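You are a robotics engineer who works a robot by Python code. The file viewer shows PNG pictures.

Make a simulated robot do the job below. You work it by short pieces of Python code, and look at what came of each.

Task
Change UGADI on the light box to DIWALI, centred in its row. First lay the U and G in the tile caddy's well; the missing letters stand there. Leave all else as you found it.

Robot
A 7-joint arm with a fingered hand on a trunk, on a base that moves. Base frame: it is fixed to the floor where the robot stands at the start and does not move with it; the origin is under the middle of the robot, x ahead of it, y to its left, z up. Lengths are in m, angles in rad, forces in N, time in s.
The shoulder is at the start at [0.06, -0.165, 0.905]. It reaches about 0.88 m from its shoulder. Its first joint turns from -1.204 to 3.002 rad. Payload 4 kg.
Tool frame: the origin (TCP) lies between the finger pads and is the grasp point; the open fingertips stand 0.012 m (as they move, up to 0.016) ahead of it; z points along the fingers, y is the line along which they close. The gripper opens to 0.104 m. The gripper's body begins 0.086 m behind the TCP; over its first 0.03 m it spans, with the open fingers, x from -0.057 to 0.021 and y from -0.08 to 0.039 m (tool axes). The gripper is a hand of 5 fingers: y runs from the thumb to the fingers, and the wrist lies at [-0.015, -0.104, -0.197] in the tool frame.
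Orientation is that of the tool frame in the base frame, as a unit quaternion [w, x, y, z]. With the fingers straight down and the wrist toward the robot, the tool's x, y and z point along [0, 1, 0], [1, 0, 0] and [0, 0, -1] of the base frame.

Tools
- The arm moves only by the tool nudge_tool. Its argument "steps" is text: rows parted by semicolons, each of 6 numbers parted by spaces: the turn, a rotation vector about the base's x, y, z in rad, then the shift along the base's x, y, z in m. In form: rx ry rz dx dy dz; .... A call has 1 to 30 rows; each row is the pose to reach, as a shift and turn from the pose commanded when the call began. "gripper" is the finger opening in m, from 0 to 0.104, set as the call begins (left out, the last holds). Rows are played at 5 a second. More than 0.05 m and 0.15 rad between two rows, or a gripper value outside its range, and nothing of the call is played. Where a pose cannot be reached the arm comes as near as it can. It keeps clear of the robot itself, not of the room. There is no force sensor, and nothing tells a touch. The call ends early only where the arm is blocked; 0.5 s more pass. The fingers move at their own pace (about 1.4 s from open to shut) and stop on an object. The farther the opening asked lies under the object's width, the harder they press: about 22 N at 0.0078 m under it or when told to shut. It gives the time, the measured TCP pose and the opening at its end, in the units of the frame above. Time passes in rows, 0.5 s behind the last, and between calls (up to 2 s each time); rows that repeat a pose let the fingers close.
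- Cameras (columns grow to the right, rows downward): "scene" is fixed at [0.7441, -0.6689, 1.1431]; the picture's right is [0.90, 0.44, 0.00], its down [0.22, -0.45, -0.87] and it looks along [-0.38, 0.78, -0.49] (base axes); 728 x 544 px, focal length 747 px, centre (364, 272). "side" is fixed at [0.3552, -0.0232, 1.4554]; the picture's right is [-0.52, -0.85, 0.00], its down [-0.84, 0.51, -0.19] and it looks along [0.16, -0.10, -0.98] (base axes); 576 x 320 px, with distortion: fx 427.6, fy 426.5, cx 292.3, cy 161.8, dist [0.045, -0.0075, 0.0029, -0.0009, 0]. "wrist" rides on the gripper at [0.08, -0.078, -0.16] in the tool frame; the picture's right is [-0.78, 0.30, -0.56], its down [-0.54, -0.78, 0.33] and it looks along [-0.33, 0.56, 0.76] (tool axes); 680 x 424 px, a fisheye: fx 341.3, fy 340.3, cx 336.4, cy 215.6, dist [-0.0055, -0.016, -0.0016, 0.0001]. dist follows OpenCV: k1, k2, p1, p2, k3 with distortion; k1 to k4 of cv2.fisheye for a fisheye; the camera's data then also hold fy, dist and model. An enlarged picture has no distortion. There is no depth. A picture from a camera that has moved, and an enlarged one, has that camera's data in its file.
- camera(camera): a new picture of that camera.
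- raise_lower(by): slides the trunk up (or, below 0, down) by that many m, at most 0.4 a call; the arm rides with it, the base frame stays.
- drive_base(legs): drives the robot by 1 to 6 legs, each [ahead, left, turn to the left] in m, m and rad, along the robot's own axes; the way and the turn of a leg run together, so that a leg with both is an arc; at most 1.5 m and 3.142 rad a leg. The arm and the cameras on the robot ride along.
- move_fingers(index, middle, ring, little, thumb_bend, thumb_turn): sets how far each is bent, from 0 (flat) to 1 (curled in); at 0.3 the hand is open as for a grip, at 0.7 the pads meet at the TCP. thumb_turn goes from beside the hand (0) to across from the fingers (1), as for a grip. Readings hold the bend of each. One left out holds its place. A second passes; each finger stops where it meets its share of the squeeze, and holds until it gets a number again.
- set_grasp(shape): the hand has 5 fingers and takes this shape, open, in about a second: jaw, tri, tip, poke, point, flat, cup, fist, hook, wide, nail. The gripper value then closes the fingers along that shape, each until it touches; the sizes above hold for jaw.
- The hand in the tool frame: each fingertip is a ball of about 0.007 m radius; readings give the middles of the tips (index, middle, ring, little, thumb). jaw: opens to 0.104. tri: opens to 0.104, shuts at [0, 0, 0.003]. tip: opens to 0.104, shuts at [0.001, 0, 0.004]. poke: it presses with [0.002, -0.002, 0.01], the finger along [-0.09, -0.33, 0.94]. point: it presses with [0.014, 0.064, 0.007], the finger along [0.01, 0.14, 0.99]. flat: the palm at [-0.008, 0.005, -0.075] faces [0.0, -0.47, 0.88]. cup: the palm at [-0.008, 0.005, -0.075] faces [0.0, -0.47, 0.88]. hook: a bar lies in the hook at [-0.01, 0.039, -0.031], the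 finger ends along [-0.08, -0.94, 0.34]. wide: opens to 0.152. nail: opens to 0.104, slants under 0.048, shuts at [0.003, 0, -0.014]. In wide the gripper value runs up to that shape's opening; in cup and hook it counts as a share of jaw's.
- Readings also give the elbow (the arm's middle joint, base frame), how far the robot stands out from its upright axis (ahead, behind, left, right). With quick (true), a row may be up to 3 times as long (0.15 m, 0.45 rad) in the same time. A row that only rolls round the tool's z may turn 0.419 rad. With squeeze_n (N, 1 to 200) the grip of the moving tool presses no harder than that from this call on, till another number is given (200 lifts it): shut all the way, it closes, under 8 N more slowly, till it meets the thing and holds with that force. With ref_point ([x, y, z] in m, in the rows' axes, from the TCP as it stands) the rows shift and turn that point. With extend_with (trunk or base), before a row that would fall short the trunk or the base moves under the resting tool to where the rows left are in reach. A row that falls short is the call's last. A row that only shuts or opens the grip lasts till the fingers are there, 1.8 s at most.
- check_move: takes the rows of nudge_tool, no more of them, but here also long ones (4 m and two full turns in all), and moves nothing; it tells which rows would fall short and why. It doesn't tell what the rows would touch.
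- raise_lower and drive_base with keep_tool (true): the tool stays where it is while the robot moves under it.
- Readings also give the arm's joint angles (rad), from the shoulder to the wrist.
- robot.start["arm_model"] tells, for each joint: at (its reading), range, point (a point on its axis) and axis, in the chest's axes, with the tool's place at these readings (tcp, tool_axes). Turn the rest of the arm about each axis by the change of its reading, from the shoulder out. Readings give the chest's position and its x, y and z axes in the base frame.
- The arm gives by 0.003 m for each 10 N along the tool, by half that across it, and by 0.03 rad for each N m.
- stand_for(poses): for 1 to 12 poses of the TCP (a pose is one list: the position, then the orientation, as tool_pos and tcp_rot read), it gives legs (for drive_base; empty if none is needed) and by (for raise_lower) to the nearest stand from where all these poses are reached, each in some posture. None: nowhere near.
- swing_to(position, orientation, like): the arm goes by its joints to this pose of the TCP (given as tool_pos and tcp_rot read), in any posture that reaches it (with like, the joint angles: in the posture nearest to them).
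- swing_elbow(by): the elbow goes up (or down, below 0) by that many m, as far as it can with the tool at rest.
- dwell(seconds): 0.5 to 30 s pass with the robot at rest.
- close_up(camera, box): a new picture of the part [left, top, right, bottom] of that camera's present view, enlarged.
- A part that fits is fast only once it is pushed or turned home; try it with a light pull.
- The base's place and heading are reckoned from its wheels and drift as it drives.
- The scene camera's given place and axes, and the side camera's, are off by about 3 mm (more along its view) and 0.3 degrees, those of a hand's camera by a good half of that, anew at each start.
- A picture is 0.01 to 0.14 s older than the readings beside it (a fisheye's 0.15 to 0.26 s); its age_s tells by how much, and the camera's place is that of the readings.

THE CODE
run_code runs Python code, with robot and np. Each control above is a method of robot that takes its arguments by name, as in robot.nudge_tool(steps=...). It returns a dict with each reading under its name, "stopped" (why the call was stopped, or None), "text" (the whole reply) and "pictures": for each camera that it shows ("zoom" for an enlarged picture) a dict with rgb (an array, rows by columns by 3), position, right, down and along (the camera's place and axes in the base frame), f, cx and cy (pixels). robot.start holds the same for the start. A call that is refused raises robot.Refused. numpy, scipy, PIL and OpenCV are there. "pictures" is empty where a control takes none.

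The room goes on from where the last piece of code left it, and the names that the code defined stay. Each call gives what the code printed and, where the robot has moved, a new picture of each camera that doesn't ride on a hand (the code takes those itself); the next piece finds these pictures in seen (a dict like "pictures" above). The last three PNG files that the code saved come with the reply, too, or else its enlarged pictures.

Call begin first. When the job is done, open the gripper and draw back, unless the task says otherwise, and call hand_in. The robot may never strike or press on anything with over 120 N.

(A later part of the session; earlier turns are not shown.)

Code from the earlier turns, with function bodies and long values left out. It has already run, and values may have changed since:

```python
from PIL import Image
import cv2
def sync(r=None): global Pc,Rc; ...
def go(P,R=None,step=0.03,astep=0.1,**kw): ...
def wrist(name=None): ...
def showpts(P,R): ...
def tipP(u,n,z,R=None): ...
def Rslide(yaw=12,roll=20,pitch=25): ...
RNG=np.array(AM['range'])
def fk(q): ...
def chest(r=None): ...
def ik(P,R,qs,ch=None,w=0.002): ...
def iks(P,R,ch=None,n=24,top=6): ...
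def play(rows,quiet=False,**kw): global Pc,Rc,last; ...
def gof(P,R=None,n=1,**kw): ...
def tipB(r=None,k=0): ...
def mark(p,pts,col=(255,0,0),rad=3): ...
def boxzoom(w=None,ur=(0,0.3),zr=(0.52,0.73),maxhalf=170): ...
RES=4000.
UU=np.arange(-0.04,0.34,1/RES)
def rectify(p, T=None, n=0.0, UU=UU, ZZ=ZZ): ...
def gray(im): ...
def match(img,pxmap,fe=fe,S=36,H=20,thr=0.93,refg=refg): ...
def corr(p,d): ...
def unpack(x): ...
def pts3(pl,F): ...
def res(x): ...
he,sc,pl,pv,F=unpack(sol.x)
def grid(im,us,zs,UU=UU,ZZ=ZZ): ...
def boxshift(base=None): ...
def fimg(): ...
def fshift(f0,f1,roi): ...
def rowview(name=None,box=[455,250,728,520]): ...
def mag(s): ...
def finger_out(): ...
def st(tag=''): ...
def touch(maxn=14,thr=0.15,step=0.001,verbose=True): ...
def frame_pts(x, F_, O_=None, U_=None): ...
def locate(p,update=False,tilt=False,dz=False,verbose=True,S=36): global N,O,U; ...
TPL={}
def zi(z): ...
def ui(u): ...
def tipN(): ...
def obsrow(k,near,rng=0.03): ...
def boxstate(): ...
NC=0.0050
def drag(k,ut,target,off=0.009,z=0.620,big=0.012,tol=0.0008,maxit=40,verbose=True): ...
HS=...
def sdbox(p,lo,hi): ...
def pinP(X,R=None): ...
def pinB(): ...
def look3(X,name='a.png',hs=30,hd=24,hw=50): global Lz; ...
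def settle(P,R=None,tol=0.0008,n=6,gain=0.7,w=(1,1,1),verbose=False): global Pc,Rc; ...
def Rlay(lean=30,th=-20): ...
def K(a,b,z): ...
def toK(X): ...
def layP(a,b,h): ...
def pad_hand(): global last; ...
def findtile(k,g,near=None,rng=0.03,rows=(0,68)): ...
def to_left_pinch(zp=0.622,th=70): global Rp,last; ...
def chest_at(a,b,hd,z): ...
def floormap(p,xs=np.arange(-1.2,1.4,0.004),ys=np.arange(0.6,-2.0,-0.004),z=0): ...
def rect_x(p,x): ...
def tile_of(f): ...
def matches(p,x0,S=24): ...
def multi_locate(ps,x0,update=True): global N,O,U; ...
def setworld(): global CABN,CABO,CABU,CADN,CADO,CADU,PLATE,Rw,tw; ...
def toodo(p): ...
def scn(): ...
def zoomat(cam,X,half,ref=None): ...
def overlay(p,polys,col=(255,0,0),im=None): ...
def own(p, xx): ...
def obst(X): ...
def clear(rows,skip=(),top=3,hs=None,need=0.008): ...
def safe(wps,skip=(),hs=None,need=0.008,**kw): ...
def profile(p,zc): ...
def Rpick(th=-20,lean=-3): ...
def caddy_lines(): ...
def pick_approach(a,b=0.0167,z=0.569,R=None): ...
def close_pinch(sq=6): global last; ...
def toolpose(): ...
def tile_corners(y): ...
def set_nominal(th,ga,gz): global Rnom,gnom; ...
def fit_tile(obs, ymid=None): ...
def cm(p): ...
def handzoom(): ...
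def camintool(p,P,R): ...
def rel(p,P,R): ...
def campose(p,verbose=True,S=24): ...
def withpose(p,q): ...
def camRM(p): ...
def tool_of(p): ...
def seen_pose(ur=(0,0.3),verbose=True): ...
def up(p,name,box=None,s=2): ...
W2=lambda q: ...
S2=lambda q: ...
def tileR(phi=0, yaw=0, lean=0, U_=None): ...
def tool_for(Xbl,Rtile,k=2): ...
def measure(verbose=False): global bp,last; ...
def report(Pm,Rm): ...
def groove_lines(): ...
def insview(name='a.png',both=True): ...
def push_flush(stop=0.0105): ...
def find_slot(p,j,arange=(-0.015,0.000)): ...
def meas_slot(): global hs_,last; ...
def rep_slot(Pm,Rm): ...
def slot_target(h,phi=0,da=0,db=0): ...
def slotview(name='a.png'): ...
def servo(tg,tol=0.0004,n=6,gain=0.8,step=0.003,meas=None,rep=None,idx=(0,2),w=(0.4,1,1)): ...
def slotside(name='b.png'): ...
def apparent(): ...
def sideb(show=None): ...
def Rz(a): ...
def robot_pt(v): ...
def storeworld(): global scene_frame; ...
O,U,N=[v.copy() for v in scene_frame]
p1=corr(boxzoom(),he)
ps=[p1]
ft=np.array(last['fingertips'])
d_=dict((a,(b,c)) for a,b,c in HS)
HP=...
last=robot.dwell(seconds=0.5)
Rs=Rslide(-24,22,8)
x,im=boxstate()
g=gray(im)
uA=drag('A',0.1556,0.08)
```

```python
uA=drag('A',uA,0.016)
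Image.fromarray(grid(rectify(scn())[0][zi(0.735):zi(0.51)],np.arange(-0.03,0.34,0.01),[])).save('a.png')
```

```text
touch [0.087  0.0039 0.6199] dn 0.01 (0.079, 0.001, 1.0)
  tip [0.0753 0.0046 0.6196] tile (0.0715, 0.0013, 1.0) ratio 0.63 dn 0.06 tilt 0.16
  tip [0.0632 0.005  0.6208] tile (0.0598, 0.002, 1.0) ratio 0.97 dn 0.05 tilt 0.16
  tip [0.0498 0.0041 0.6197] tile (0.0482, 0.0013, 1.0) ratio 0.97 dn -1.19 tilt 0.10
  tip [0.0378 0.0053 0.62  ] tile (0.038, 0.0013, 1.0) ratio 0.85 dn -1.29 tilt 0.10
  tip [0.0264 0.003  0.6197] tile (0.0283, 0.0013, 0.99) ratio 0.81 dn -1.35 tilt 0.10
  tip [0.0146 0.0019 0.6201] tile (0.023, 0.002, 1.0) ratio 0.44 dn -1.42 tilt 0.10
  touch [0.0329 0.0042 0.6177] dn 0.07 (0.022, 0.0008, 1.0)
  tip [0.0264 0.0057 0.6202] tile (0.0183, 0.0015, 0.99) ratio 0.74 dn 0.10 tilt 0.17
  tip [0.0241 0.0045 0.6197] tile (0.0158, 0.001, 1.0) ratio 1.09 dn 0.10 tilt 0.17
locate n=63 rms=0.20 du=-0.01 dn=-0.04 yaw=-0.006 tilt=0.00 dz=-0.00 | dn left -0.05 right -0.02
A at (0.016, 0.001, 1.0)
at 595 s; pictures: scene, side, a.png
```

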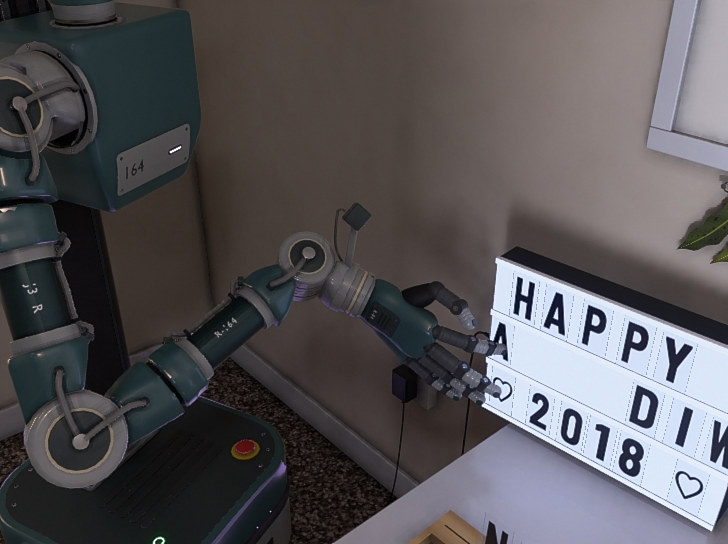

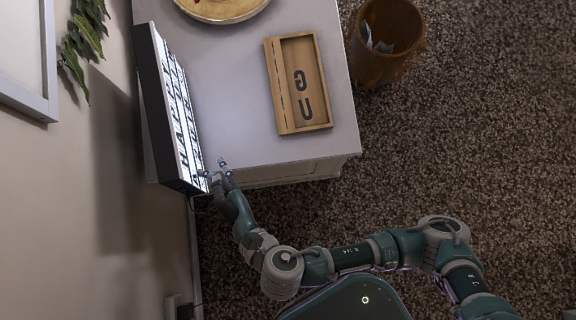

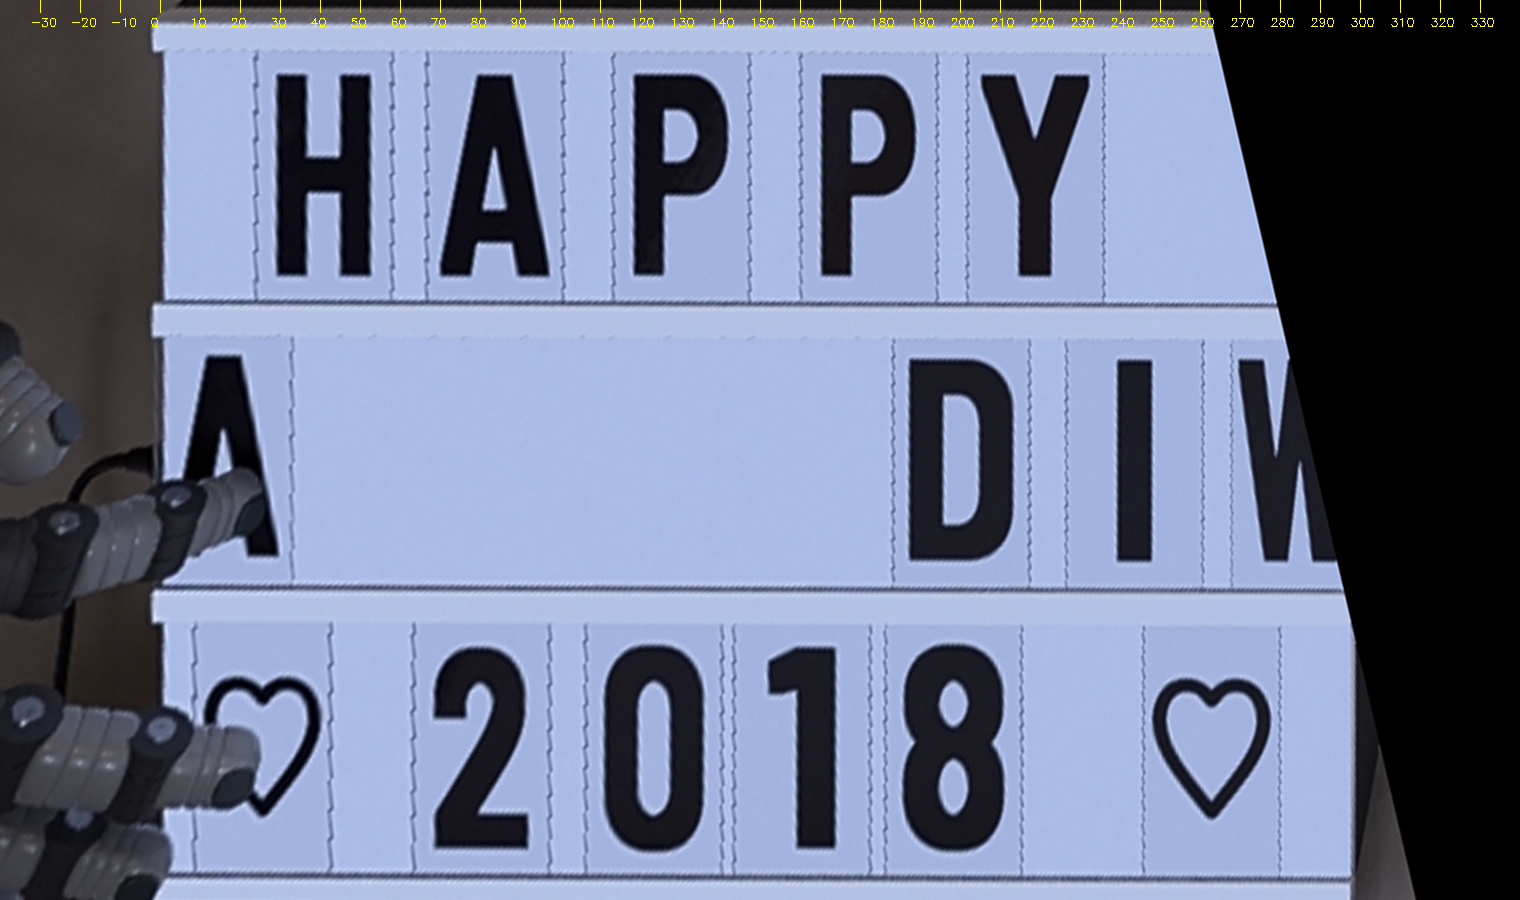

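```python
uA=drag('A',uA,0.0115)
def hop(u,n=0.022):
    tp=tipN(); go(Pc+max(0,n+0.003-tp[1])*N,quiet=True); sync(); safe([(tipP(u,n+0.003,0.62),Rs)],hs=HP,quiet=True); sync(); go(tipP(u,n-0.002,0.62),Rs,quiet=True); print(tipN(),last['joint angles'])
hop(0.21)
uD=drag('D',0.2005,0.10)
```

```text
touch [0.0241 0.0043 0.6202] dn -1.20 (0.016, 0.0008, 1.0)
  tip [0.0205 0.0045 0.6208] tile (0.0122, 0.0008, 1.0) ratio 0.84 dn -1.19 tilt 0.14
locate n=63 rms=0.25 du=-0.08 dn=-0.59 yaw=-0.322 tilt=0.00 dz=-0.00 | dn left -1.42 right 0.25
A at (0.0125, -0.0003, 1.0)
clearance: [(('box', 'tB'), 0.043, 3), (('box', 'tMCP'), 0.044, 1), (('cab', 'ltip'), 0.045, 6)] of 7
[0.2115 0.0217 0.6221] [0.731, 0.374, -0.983, 1.576, -0.038, -0.824, 2.56]
  touch [0.2099 0.0033 0.6182] dn -1.32 (0.2015, 0.0008, 1.0)
  tip [0.2008 0.0044 0.6187] tile (0.195, 0.001, 1.0) ratio 0.54 dn -1.29 tilt 0.06
  tip [0.1871 0.0044 0.6182] tile (0.1857, 0.001, 1.0) ratio 0.78 dn -1.15 tilt 0.09
  tip [0.1741 0.0036 0.6192] tile (0.1742, 0.002, 1.0) ratio 0.96 dn -1.20 tilt -0.22
  tip [0.1636 0.0029 0.6178] tile (0.1635, 0.0013, 1.0) ratio 0.89 dn -1.73 tilt 0.53
  tip [0.1501 0.0031 0.6184] tile (0.1557, 0.0013, 1.0) ratio 0.65 dn -1.62 tilt 0.75
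  tip [0.1377 0.0016 0.6187] tile (0.1465, 0.0013, 1.0) ratio 0.77 dn -1.94 tilt 0.86
  touch [0.1557 0.0092 0.6189] dn -0.15 (0.1445, 0.0008, 1.0)
  tip [0.1428 0.0118 0.6203] tile (0.1445, 0.0008, 1.0) ratio -0.00 dn -0.19 tilt -0.23
  tip [0.1301 0.0083 0.6206] tile (0.1445, 0.0008, 1.0) ratio -0.00 dn -0.22 tilt -0.23
  touch [0.1526 0.0084 0.6205] dn -0.19 (0.1445, 0.0008, 1.0)
  tip [0.1415 0.0076 0.6188] tile (0.1445, 0.0008, 1.0) ratio -0.00 dn -0.19 tilt -0.23
  tip [0.1286 0.008  0.6194] tile (0.1445, 0.0008, 1.0) ratio -0.00 dn -0.22 tilt -0.23
  touch [0.1532 0.0113 0.6203] dn -0.20 (0.1445, 0.0008, 1.0)
  tip [0.1409 0.0107 0.6217] tile (0.1445, 0.0008, 1.0) ratio -0.00 dn -0.21 tilt -0.23
  tip [0.132  0.0088 0.6217] tile (0.1445, 0.0008, 1.0) ratio -0.00 dn -0.23 tilt -0.23
  touch [0.1528 0.0082 0.6195] dn -0.19 (0.1445, 0.0008, 1.0)
  tip [0.1417 0.009  0.6188] tile (0.1445, 0.0008, 1.0) ratio -0.00 dn -0.18 tilt -0.23
  tip [0.1292 0.0064 0.6196] tile (0.1435, 0.001, 1.0) ratio 0.08 dn -0.15 tilt -0.25
  touch [0.1528 0.01   0.6227] dn -0.21 (0.1435, 0.001, 1.0)
  tip [0.1396 0.0089 0.623 ] tile (0.1435, 0.001, 1.0) ratio -0.00 dn -0.21 tilt -0.25
  tip [0.1291 0.0068 0.6233] tile (0.1435, 0.001, 1.0) ratio -0.00 dn -0.23 tilt -0.25
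  touch [0.1542 0.0113 0.6193] dn -0.16 (0.1435, 0.001, 1.0)
  tip [0.1427 0.0097 0.6192] tile (0.1435, 0.001, 1.0) ratio -0.00 dn -0.18 tilt -0.23
  tip [0.1329 0.0095 0.6195] tile (0.1435, 0.001, 1.0) ratio -0.00 dn -0.21 tilt -0.25
  touch [0.1515 0.0077 0.6197] dn -0.20 (0.1435, 0.001, 1.0)
  tip [0.1402 0.0078 0.6213] tile (0.1435, 0.001, 1.0) ratio -0.00 dn -0.21 tilt -0.25
  tip [0.1281 0.0075 0.6214] tile (0.1435, 0.001, 1.0) ratio -0.00 dn -0.23 tilt -0.25
  touch [0.1524 0.0082 0.6215] dn -0.20 (0.1435, 0.001, 1.0)
  tip [0.1416 0.0087 0.6218] tile (0.1435, 0.001, 1.0) ratio -0.00 dn -0.22 tilt -0.25
  tip [0.13   0.0076 0.6221] tile (0.1435, 0.001, 1.0) ratio -0.00 dn -0.25 tilt -0.25
  touch [0.15   0.0074 0.6197] dn -0.20 (0.1435, 0.001, 1.0)
  tip [0.14   0.006  0.6195] tile (0.1405, 0.0013, 1.0) ratio 0.25 dn -0.22 tilt -0.24
  tip [0.126  0.0056 0.6196] tile (0.129, 0.0013, 1.0) ratio 0.96 dn -0.25 tilt -0.24
  tip [0.1137 0.0062 0.6209] tile (0.12, 0.002, 1.0) ratio 0.75 dn -0.23 tilt -0.22
  tip [0.1018 0.0059 0.6203] tile (0.1102, 0.0015, 0.99) ratio 0.82 dn -0.26 tilt -0.22
  touch [0.1185 0.0078 0.6209] dn -0.25 (0.1067, 0.0, 0.99)
  tip [0.1152 0.0078 0.621 ] tile (0.1067, 0.0, 0.99) ratio -0.00 dn -0.25 tilt -0.22
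  tip [0.1098 0.0076 0.6211] tile (0.1067, 0.0003, 1.0) ratio -0.00 dn -0.24 tilt -0.22
  tip [0.1056 0.0065 0.622 ] tile (0.107, 0.0008, 0.99) ratio -0.06 dn -0.28 tilt -0.23
locate n=58 rms=0.22 du=-0.01 dn=-0.02 yaw=-0.007 tilt=-0.00 dz=-0.00 | dn left -0.04 right 0.00
D at (0.107, 0.001, 1.0)
at 667 s; pictures: scene, side, 1445_zoom.png, 1447_zoom.png, 1448_zoom.png
```

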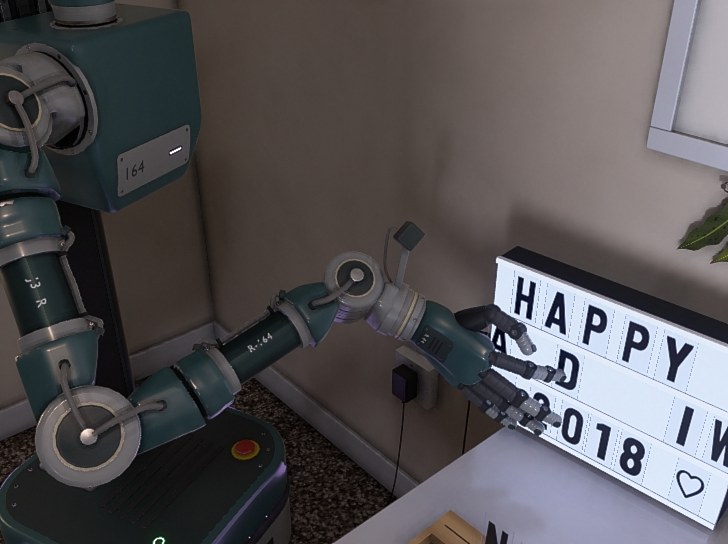

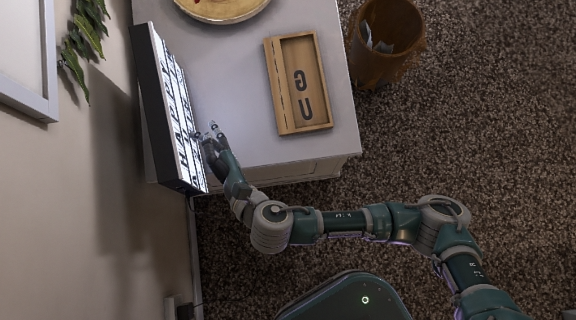

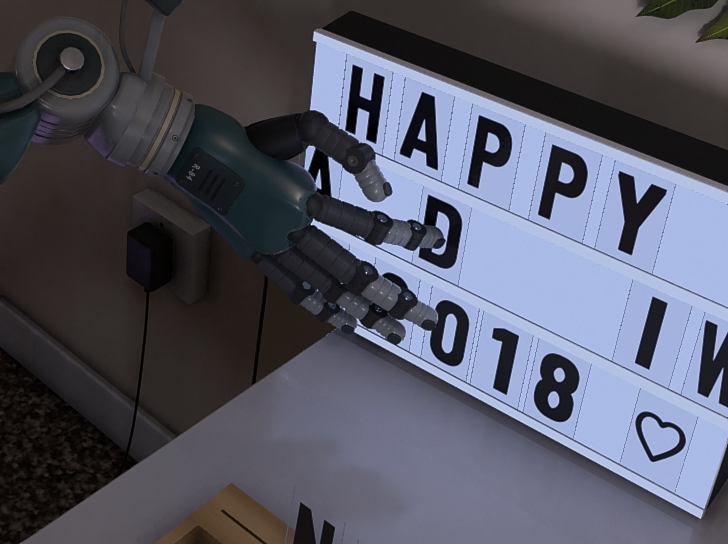

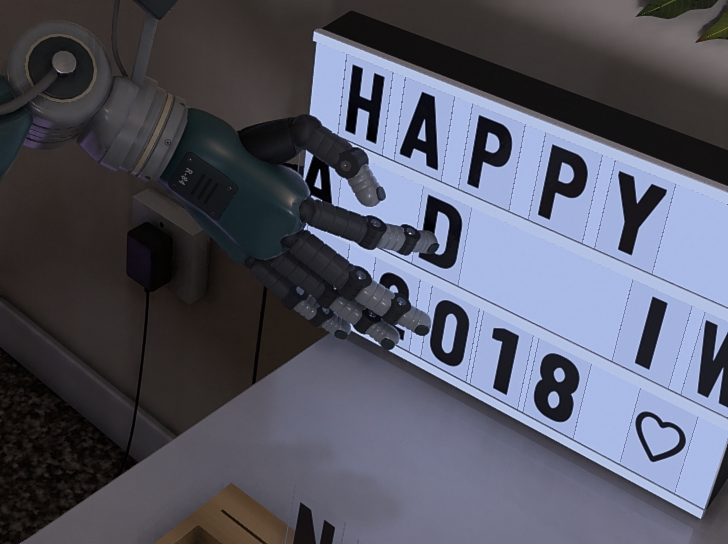

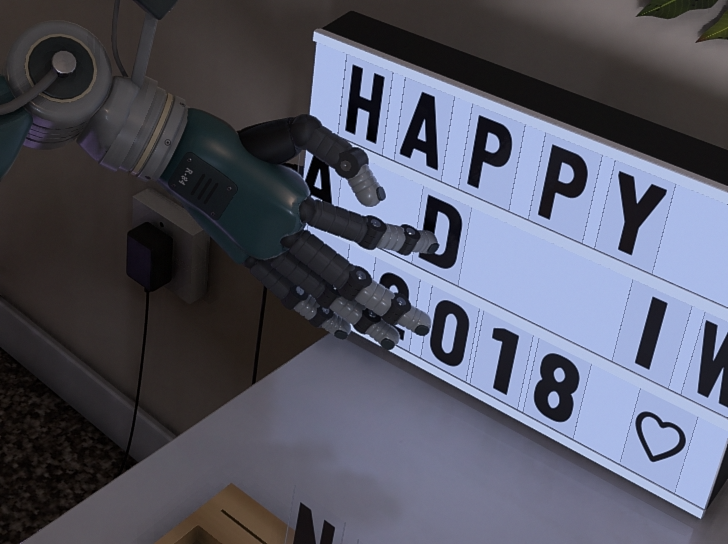

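```python
def utrue(t): return t[0]-t[1]*(0.409-t[0])/0.503
def drag(k,ut,target,off=0.009,z=0.620,big=0.012,tol=0.0008,maxit=30,verbose=True):
    x,im=boxstate(); t=findtile(k,gray(im),ut,0.015); assert t[2]>0.8,t; ut=utrue(t)
    sg=np.sign(target-ut); intouch=False
    for it in range(maxit):
        if (target-ut)*sg<tol: break
        tp=tipN()
        if not intouch or (tp[0]-ut)*sg>0.008:
            go(Pc+max(0,0.012-tp[1])*N+0.001*N,quiet=True)
            locate(scn(),update=True,verbose=False); x0,im=boxstate(); t0=findtile(k,gray(im),ut,0.015); ut=utrue(t0)
            if (target-ut)*sg<tol: break
            sync(); go(tipP(ut-sg*off,0.012,z),Rs,quiet=True); sync(); go(tipP(ut-sg*off,0.0095,z),Rs,quiet=True); hist=[]
            for j in range(14):
                go(Pc-0.0007*N,quiet=True); x,im=boxstate(); x=x-x0; tp=tipN(); dn=x[1]+(0.1485-tp[0])*x[2]-0.109*x[3]; t=findtile(k,gray(im),ut,0.015); hist.append(tp[1])
                if np.mean(hist[-2:])<NC+0.0002 or dn<-0.00015 or (t[1]-t0[1]>0.0006 and tp[1]<0.0065): break
            ut=utrue(t); intouch=True; inward=0.0003
            if verbose: print('  touch',tp,f'dn {dn*1e3:.2f}',t)
            continue
        d=min(big,abs(target-ut))
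        if abs(target-ut)<0.012: d=min(d,0.005)
        go(Pc+sg*d*U-inward*N,step=0.004,quiet=True); tp=tipN()
        x,im=boxstate(); x=x-x0; t=findtile(k,gray(im),ut+sg*d/2,0.018); assert t[2]>0.7,t
        ratio=(utrue(t)-ut)*sg/d; ut=utrue(t); dn=x[1]+(0.1485-tp[0])*x[2]-0.109*x[3]; tl=0.109*x[3]
        if verbose: print(f'  tip {tp} tile {t} ratio {ratio:.2f} dn {dn*1e3:.2f} tilt {tl*1e3:.2f}')
        inward=0.0007 if (ratio<0.6 and tl<0.0005) else (-0.0005 if tl>0.001 else (0.0001 if tl<0.0002 else 0))
        if dn<-0.005: print('box pushed'); break
    go(Pc+0.008*N,quiet=True); locate(scn(),update=True); x,im=boxstate(); t=findtile(k,gray(im),ut,0.015); print(k,'at',t,round(utrue(t),4))
    return utrue(t)
uD=drag('D',uD,0.0505)
```

```text
touch [0.1151 0.005  0.6206] dn -0.10 (0.1072, 0.0013, 1.0)
  tip [0.1038 0.0048 0.62  ] tile (0.1027, 0.001, 1.0) ratio 0.36 dn -0.08 tilt -0.01
  tip [0.0914 0.0023 0.6211] tile (0.092, 0.001, 1.0) ratio 0.89 dn -0.81 tilt 1.28
  tip [0.0794 0.0025 0.6197] tile (0.0837, 0.0008, 0.99) ratio 0.68 dn -1.47 tilt 1.56
  tip [0.0678 0.004  0.6204] tile (0.0768, 0.0018, 0.99) ratio 0.63 dn -0.84 tilt 0.35
  tip [0.0564 0.0044 0.6189] tile (0.0673, 0.001, 0.99) ratio 0.75 dn -1.09 tilt 0.08
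  touch [0.0751 0.0042 0.6199] dn -0.21 (0.0673, 0.0008, 0.99)
  tip [0.0634 0.0042 0.6193] tile (0.0595, 0.0018, 0.99) ratio 0.71 dn -0.03 tilt 0.01
  tip [0.0575 0.0049 0.6193] tile (0.0535, 0.0013, 0.99) ratio 1.13 dn -0.04 tilt 0.01
  tip [0.0557 0.0043 0.6201] tile (0.0515, 0.0015, 0.99) ratio 1.03 dn -0.74 tilt 0.21
locate n=63 rms=0.24 du=-0.09 dn=-0.35 yaw=-0.151 tilt=-0.00 dz=-0.00 | dn left -0.74 right 0.04
D at (0.0527, 0.0003, 0.99) 0.0525
at 684 s; pictures: scene, side, 1500_zoom.png, 1502_zoom.png, 1503_zoom.png
```

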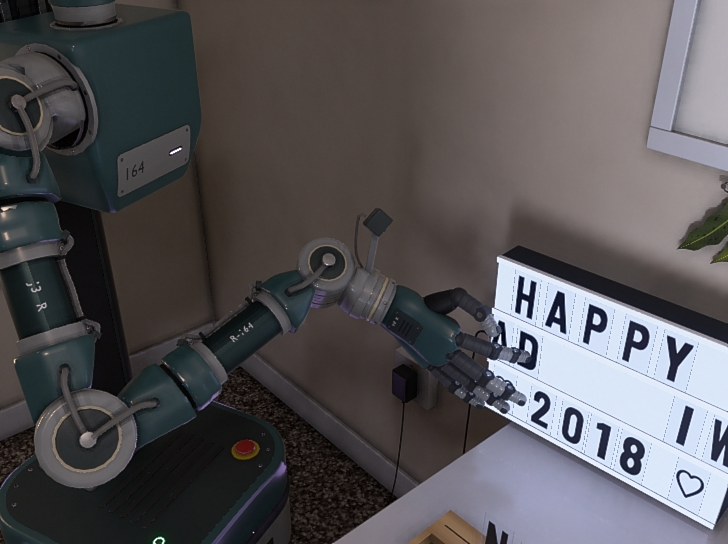

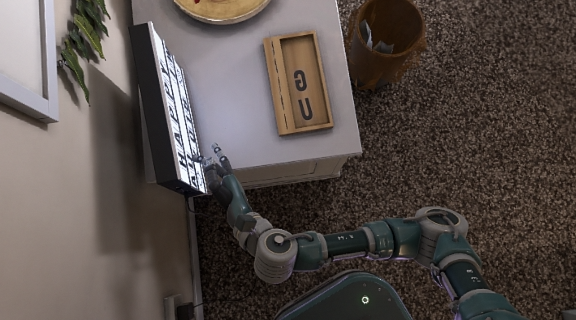

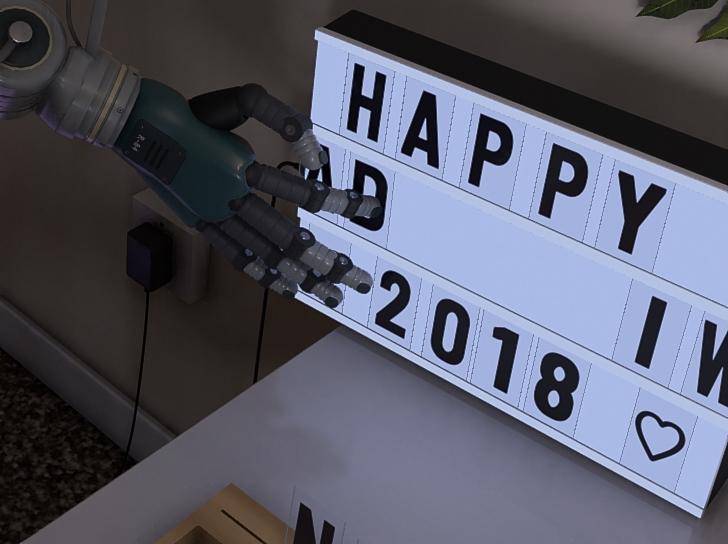

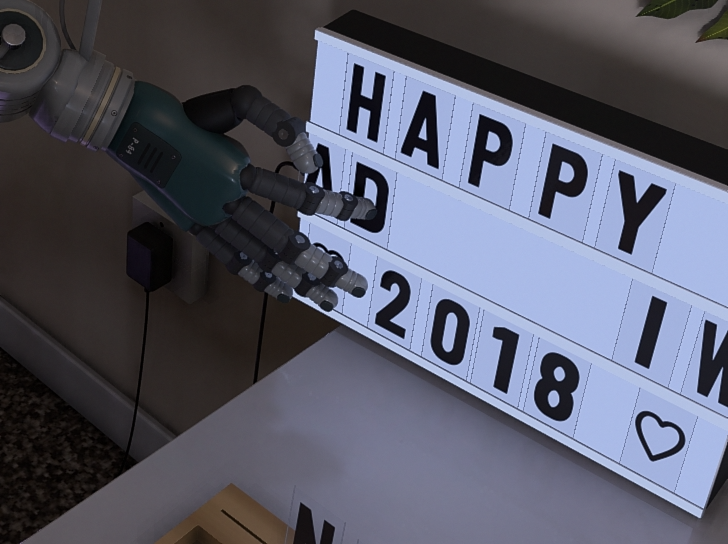

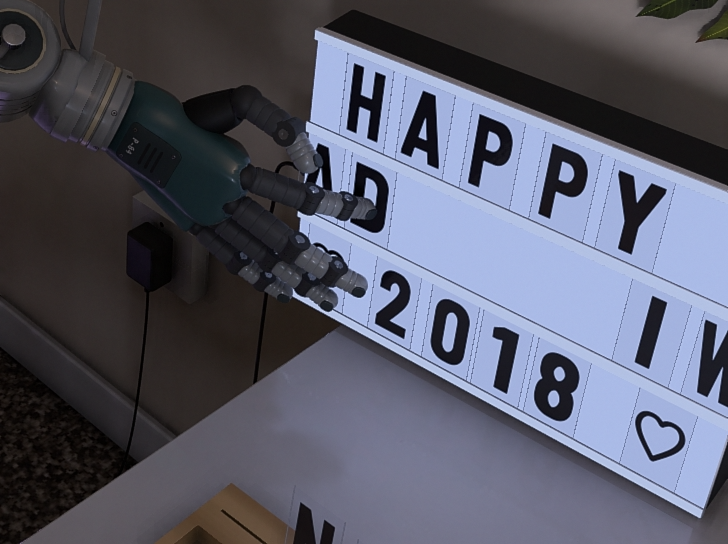

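```python
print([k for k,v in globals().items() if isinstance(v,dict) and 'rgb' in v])
try:
    x00=locate(toodo(corr(robot.start['pictures']['scene'],sc)),S=110)
except Exception as e: print('ERR',e)
hop(0.253)
uI=drag('I',0.244,0.17)
```

```text
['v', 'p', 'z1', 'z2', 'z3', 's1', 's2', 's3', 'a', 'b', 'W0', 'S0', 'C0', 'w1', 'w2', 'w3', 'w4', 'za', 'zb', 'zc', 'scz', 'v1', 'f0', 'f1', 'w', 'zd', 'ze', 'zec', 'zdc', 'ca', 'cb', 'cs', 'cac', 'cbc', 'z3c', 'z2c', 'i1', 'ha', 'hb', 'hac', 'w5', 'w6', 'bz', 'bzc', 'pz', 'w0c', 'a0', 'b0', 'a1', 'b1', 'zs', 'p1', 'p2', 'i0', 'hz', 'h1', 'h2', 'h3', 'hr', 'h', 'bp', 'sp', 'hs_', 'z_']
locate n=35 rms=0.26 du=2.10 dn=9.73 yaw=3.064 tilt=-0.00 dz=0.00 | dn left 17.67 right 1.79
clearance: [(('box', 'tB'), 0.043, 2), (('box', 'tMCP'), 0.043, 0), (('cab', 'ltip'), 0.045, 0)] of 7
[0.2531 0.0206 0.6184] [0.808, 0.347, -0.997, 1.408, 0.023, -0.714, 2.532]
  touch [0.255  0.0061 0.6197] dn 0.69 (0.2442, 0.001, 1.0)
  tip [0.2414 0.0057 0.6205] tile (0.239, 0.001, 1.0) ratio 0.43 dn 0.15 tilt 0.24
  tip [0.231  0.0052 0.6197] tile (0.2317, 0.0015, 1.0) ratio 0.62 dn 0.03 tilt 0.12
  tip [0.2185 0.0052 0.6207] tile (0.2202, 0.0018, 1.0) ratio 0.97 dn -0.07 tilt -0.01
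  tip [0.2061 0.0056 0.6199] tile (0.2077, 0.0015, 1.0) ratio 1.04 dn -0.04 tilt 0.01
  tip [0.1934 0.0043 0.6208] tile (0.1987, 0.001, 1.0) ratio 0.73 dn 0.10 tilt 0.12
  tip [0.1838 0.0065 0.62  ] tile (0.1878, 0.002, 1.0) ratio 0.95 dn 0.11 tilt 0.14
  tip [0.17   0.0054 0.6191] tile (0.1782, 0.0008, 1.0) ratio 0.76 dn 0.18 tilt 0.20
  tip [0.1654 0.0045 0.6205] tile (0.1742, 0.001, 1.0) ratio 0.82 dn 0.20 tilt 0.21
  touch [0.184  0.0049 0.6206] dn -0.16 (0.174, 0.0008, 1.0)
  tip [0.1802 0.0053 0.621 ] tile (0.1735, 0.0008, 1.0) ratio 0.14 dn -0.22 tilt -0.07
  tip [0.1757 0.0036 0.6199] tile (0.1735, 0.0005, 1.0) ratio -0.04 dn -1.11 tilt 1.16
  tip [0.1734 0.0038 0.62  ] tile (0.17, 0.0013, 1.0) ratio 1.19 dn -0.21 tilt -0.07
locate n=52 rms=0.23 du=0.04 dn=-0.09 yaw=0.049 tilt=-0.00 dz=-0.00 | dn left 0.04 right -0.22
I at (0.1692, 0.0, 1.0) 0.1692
at 708 s; pictures: scene, side, 1560_zoom.png, 1562_zoom.png, 1563_zoom.png
```

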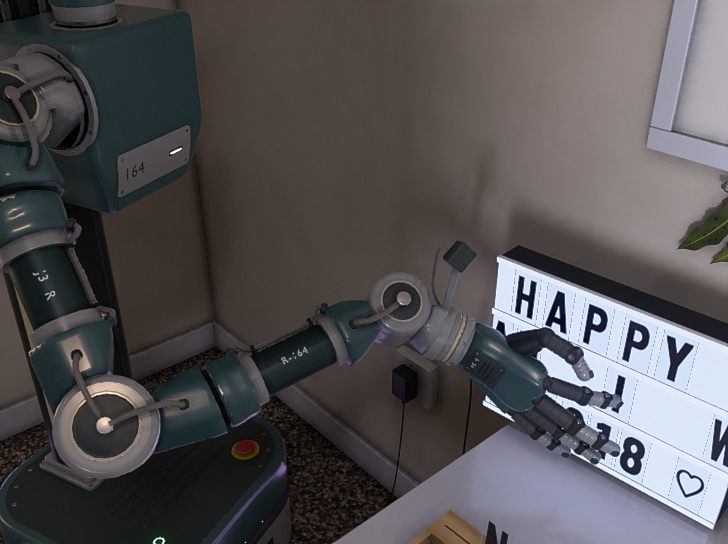

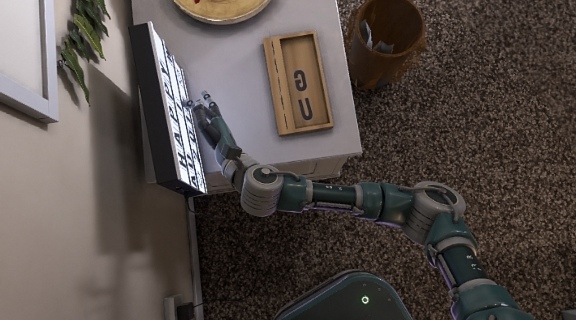

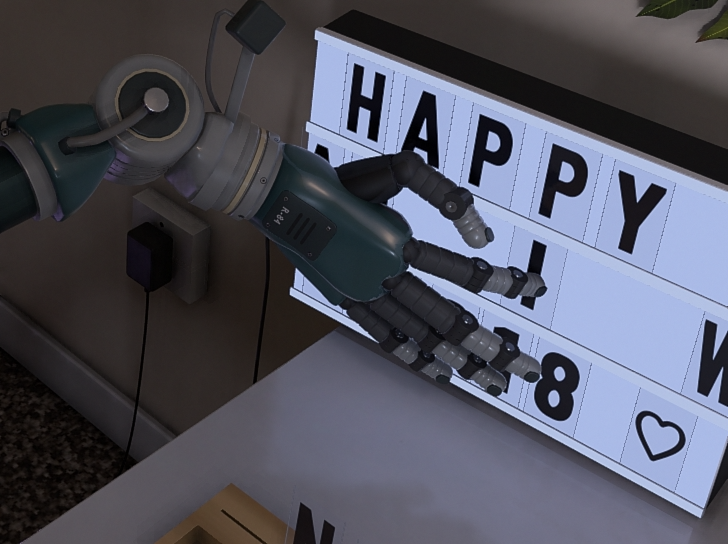

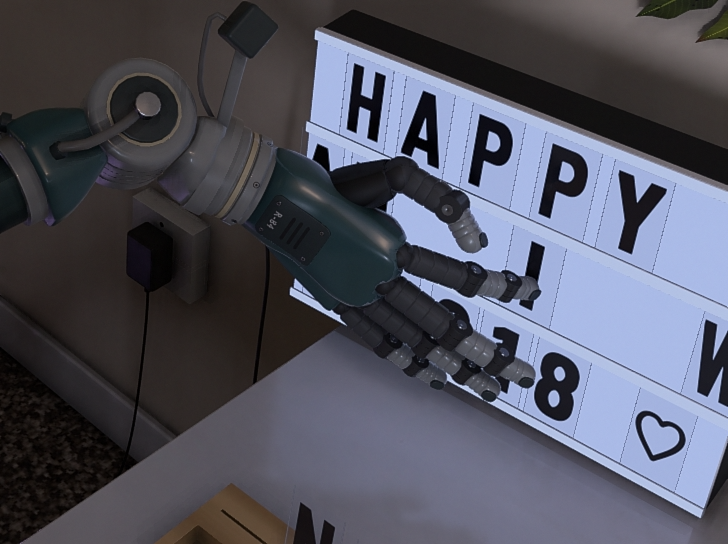

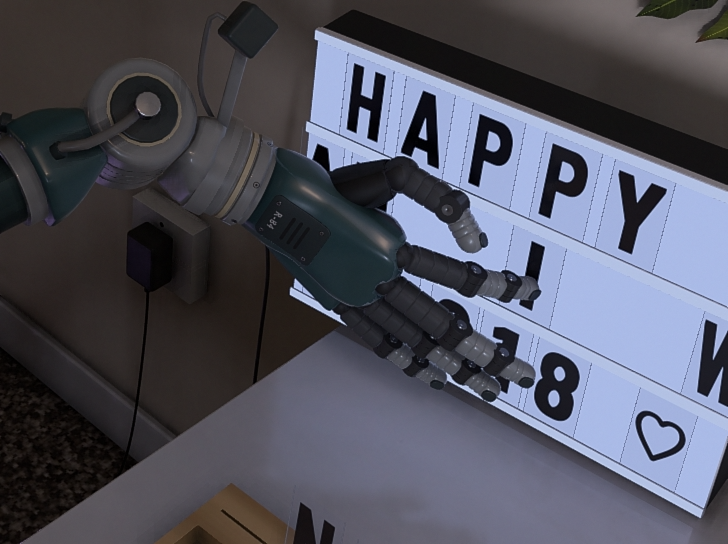

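```python
FIN=0.14925+0.0387*(np.arange(6)-2.5); print(FIN)
uI=drag('I',uI,FIN[1]+0.0003)
hop(0.15,0.04)
Image.fromarray(grid(rectify(scn())[0][zi(0.735):zi(0.51)],np.arange(-0.03,0.34,0.01),[])).save('a.png')
```

```text
[0.0525 0.0912 0.1299 0.1686 0.2073 0.246 ]
  touch [0.1798 0.0055 0.6221] dn -0.06 (0.1702, 0.001, 1.0)
  tip [0.166  0.0052 0.622 ] tile (0.1598, 0.0015, 0.99) ratio 0.89 dn -0.00 tilt 0.01
  tip [0.1546 0.0039 0.6213] tile (0.1487, 0.0013, 0.99) ratio 0.92 dn -0.01 tilt 0.04
  tip [0.1435 0.0045 0.6203] tile (0.138, 0.0013, 1.0) ratio 0.89 dn -0.20 tilt 0.10
  tip [0.13   0.0055 0.6212] tile (0.1327, 0.0018, 0.99) ratio 0.47 dn -0.25 tilt 0.03
  tip [0.1193 0.0041 0.6208] tile (0.1242, 0.0015, 1.0) ratio 0.70 dn -0.25 tilt 0.04
  tip [0.1076 0.0049 0.6215] tile (0.1125, 0.0018, 1.0) ratio 0.99 dn -0.21 tilt 0.06
  tip [0.0942 0.0055 0.6223] tile (0.102, 0.0015, 0.99) ratio 0.86 dn -0.12 tilt 0.13
  tip [0.089  0.0055 0.623 ] tile (0.0963, 0.0013, 1.0) ratio 1.12 dn -0.14 tilt 0.13
  tip [0.0853 0.0039 0.6226] tile (0.0925, 0.0015, 0.99) ratio 0.99 dn -0.41 tilt 0.91
locate n=61 rms=0.26 du=-0.05 dn=-0.29 yaw=-0.023 tilt=-0.00 dz=-0.00 | dn left -0.35 right -0.23
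I at (0.0907, 0.0005, 1.0) 0.0904
clearance: [(('cab', 'ltip'), 0.045, 2), (('cab', 'rtip'), 0.054, 2), (('box', 'tB'), 0.061, 2)] of 3
[0.1486 0.0382 0.6209] [0.618, 0.433, -0.99, 1.806, -0.124, -0.949, 2.597]
at 727 s; pictures: scene, side, a.png
```

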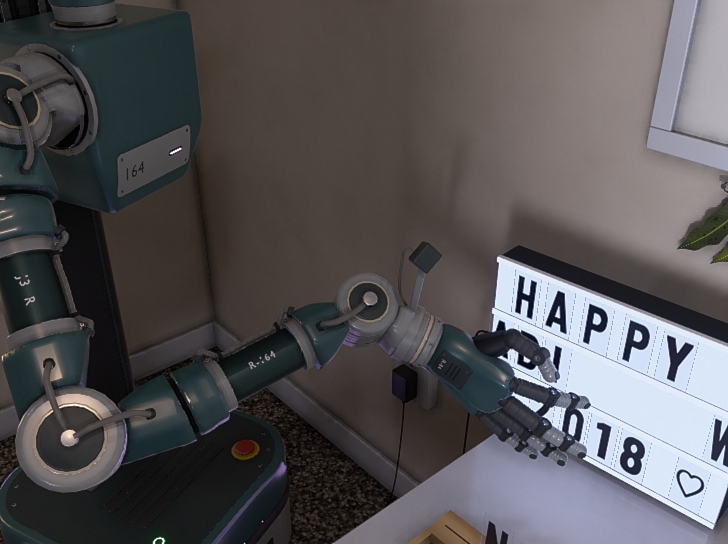

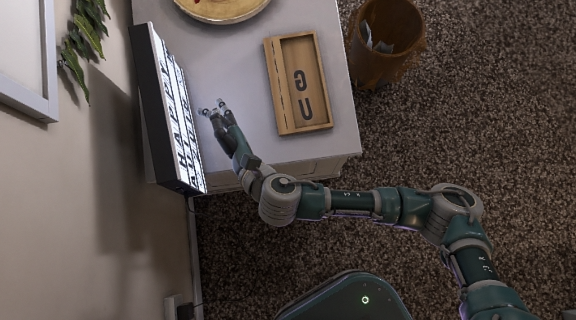

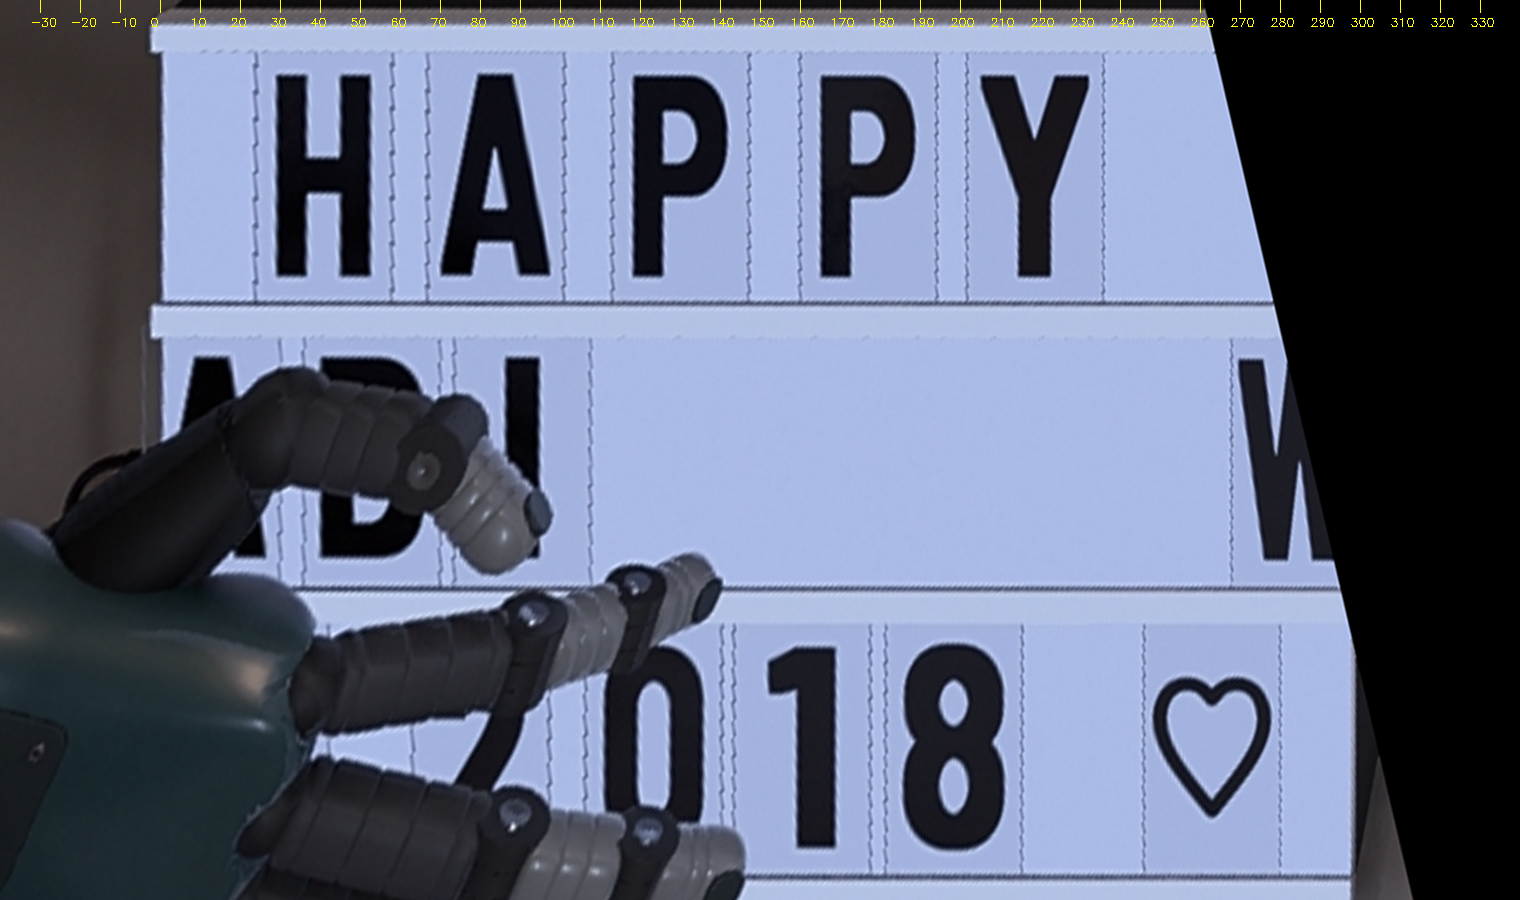

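```python
x,im=boxstate(); g=gray(im)
def cut(g,u): return g[zi(0.649):zi(0.591),ui(u)-62:ui(u)+63].copy()
TPL['W']=cut(g,0.2848); COLS={'W':(0,46)}
def findtile(k,g,near=None,rng=0.03,rows=(0,68)):
    c0=66 if (near is not None and near<0.022 and k!='I') else 0; c1=125
    if k in COLS: c0,c1=COLS[k]
    t=TPL[k][rows[0]:rows[1],c0:c1]; y0=zi(0.649)+rows[0]
    x0,x1=(0,g.shape[1]) if near is None else (max(0,ui(near-rng)-62+c0),min(g.shape[1],ui(near+rng)-62+c1))
    m=cv2.matchTemplate(g[y0-14:y0+t.shape[0]+14,x0:x1],t,cv2.TM_CCOEFF_NORMED); _,mx,_,(j,i)=cv2.minMaxLoc(m)
    return round(float(UU[0]+(x0+j+62-c0)/RES),4),round((14-i)/RES,4),round(mx,2)
print(findtile('W',g,0.285,0.015))
hop(0.29)
uW=drag('W',0.2848,0.258,off=0.005,big=0.008)
```

```text
(0.2848, 0.0, 1.0)
clearance: [(('box', 'tB'), 0.043, 4), (('box', 'tMCP'), 0.044, 4), (('cab', 'ltip'), 0.045, 4)] of 5
[0.2912 0.0204 0.6204] [0.876, 0.311, -0.993, 1.248, 0.112, -0.62, 2.468]
  touch [0.2862 0.0062 0.6213] dn 0.27 (0.2848, 0.0008, 0.99)
  tip [0.2795 0.0049 0.6215] tile (0.28, 0.0008, 1.0) ratio 0.60 dn 0.38 tilt 0.13
  tip [0.2686 0.0056 0.6185] tile (0.2777, 0.0008, 0.99) ratio 0.29 dn 0.35 tilt 0.13
  touch [0.2858 0.0045 0.6213] dn -1.26 (0.278, 0.0, 1.0)
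  tip [0.2783 0.0051 0.6212] tile (0.2742, 0.0, 1.0) ratio 0.48 dn -1.17 tilt 0.19
  tip [0.2687 0.005  0.6205] tile (0.2683, 0.0008, 1.0) ratio 0.77 dn -0.72 tilt 0.22
  tip [0.265  0.005  0.6201] tile (0.2648, 0.001, 0.99) ratio 0.71 dn -0.56 tilt 0.31
  tip [0.2576 0.0038 0.6205] tile (0.2595, 0.0013, 1.0) ratio 1.08 dn -1.55 tilt 0.30
  tip [0.2584 0.0043 0.6209] tile (0.2585, 0.0008, 0.99) ratio 0.77 dn -1.60 tilt 0.30
locate n=33 rms=0.32 du=0.20 dn=-0.97 yaw=0.453 tilt=0.00 dz=-0.00 | dn left 0.20 right -2.15
W at (0.258, 0.0003, 0.99) 0.2579
at 746 s; pictures: scene, side, 1663_zoom.png, 1665_zoom.png, 1666_zoom.png
```

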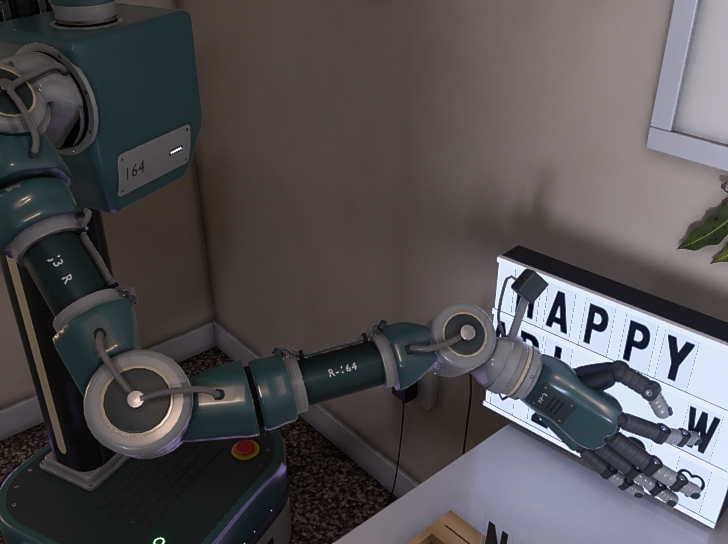

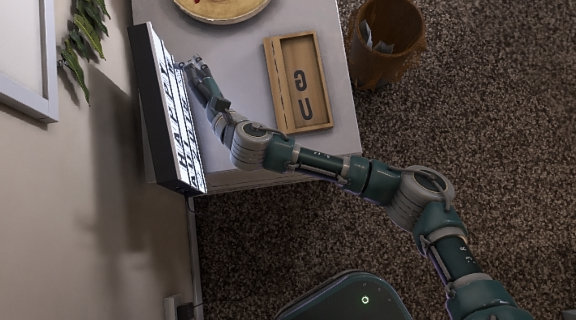

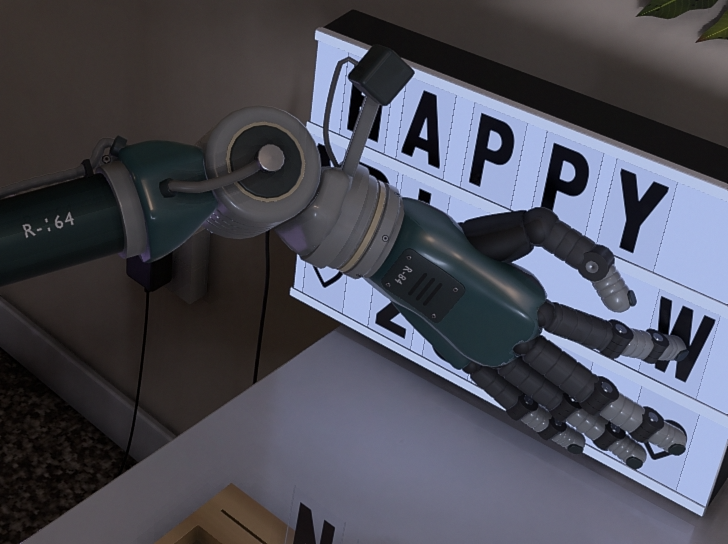

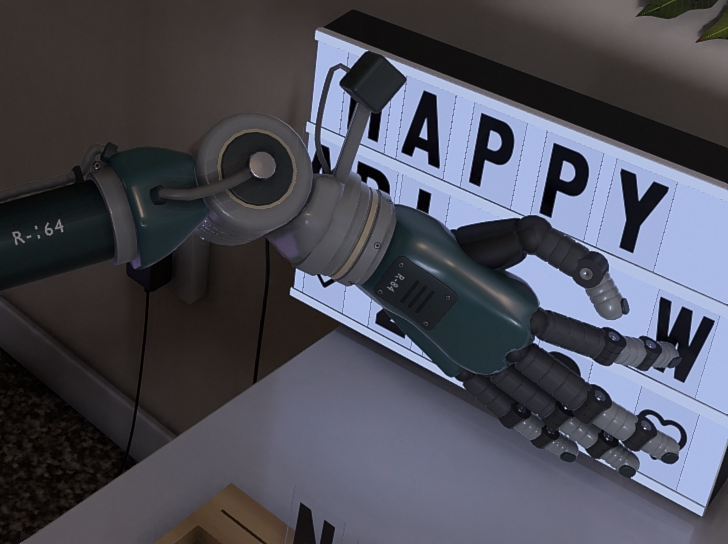

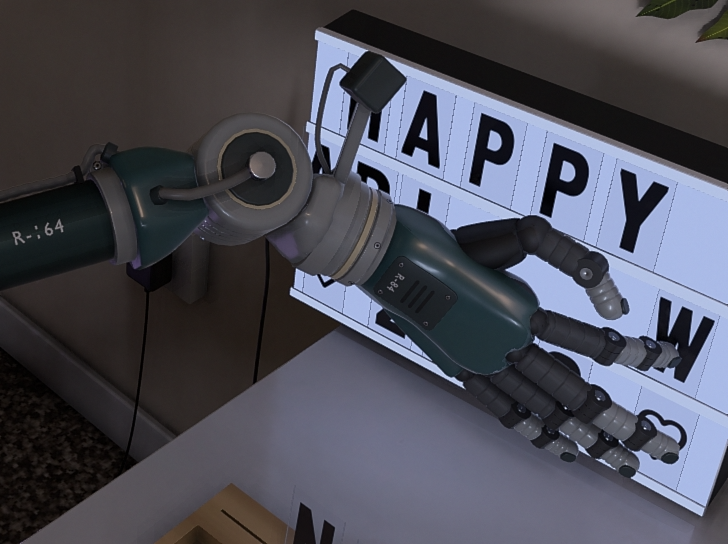

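```python
x,im=boxstate(); g=gray(im); TPL['W']=cut(g,0.258); COLS.pop('W')
uW=drag('W',0.258,FIN[2]+0.0003)
hop(0.10,0.06)
Image.fromarray(grid(rectify(scn())[0][zi(0.735):zi(0.51)],np.arange(-0.03,0.34,0.01),[])).save('a.png')
```

```text
touch [0.2655 0.0047 0.6218] dn 0.83 (0.2583, 0.0008, 1.0)
  tip [0.2548 0.0078 0.6228] tile (0.251, 0.001, 0.99) ratio 0.61 dn 0.64 tilt -0.00
  tip [0.2425 0.0056 0.6215] tile (0.2452, 0.0005, 0.99) ratio 0.47 dn 0.25 tilt -0.18
  tip [0.2304 0.0048 0.6214] tile (0.2372, 0.0008, 1.0) ratio 0.68 dn -1.11 tilt -0.46
  tip [0.2184 0.0045 0.6213] tile (0.2262, 0.0003, 1.0) ratio 0.90 dn -1.83 tilt -0.06
  tip [0.206 0.005 0.621] tile (0.2152, 0.0, 1.0) ratio 0.91 dn -1.69 tilt -0.11
  touch [0.2223 0.0055 0.6206] dn 0.10 (0.2142, 0.0, 1.0)
  tip [0.2098 0.0052 0.6214] tile (0.205, 0.001, 0.99) ratio 0.80 dn -0.65 tilt -0.36
  tip [0.1983 0.0047 0.6224] tile (0.1938, 0.001, 0.99) ratio 0.94 dn -1.42 tilt -0.01
  tip [0.1875 0.0038 0.6202] tile (0.1908, 0.0005, 0.99) ratio 0.23 dn -1.34 tilt 0.02
  tip [0.1761 0.0054 0.6207] tile (0.18, 0.0013, 0.99) ratio 0.93 dn -1.25 tilt 0.02
  tip [0.1635 0.0044 0.6213] tile (0.1697, 0.0003, 0.99) ratio 0.82 dn -1.11 tilt 0.06
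  tip [0.1504 0.0034 0.6217] tile (0.1575, 0.0008, 0.99) ratio 1.04 dn -1.41 tilt 0.04
  tip [0.1379 0.0032 0.6214] tile (0.1467, 0.0015, 0.99) ratio 0.93 dn -1.08 tilt -0.39
  touch [0.1548 0.0056 0.6233] dn 0.00 (0.1445, 0.0003, 0.99)
  tip [0.1422 0.005  0.6205] tile (0.1362, 0.0005, 0.99) ratio 0.70 dn -0.01 tilt 0.02
  tip [0.1378 0.0049 0.622 ] tile (0.135, 0.0005, 0.99) ratio 0.24 dn 0.00 tilt 0.03
  tip [0.1341 0.0045 0.6229] tile (0.1315, 0.0015, 0.99) ratio 0.90 dn 0.01 tilt 0.03
locate n=52 rms=0.28 du=0.00 dn=-0.01 yaw=0.018 tilt=-0.00 dz=-0.00 | dn left 0.04 right -0.06
W at (0.1308, -0.0005, 0.99) 0.1311
clearance: [(('cab', 'ltip'), 0.045, 1), (('cab', 'rtip'), 0.054, 1), (('cab', 'mtip'), 0.073, 1)] of 2
[0.1005 0.0574 0.6217] [0.532, 0.485, -1.004, 1.963, -0.19, -1.026, 2.628]
at 782 s; pictures: scene, side, a.png
```

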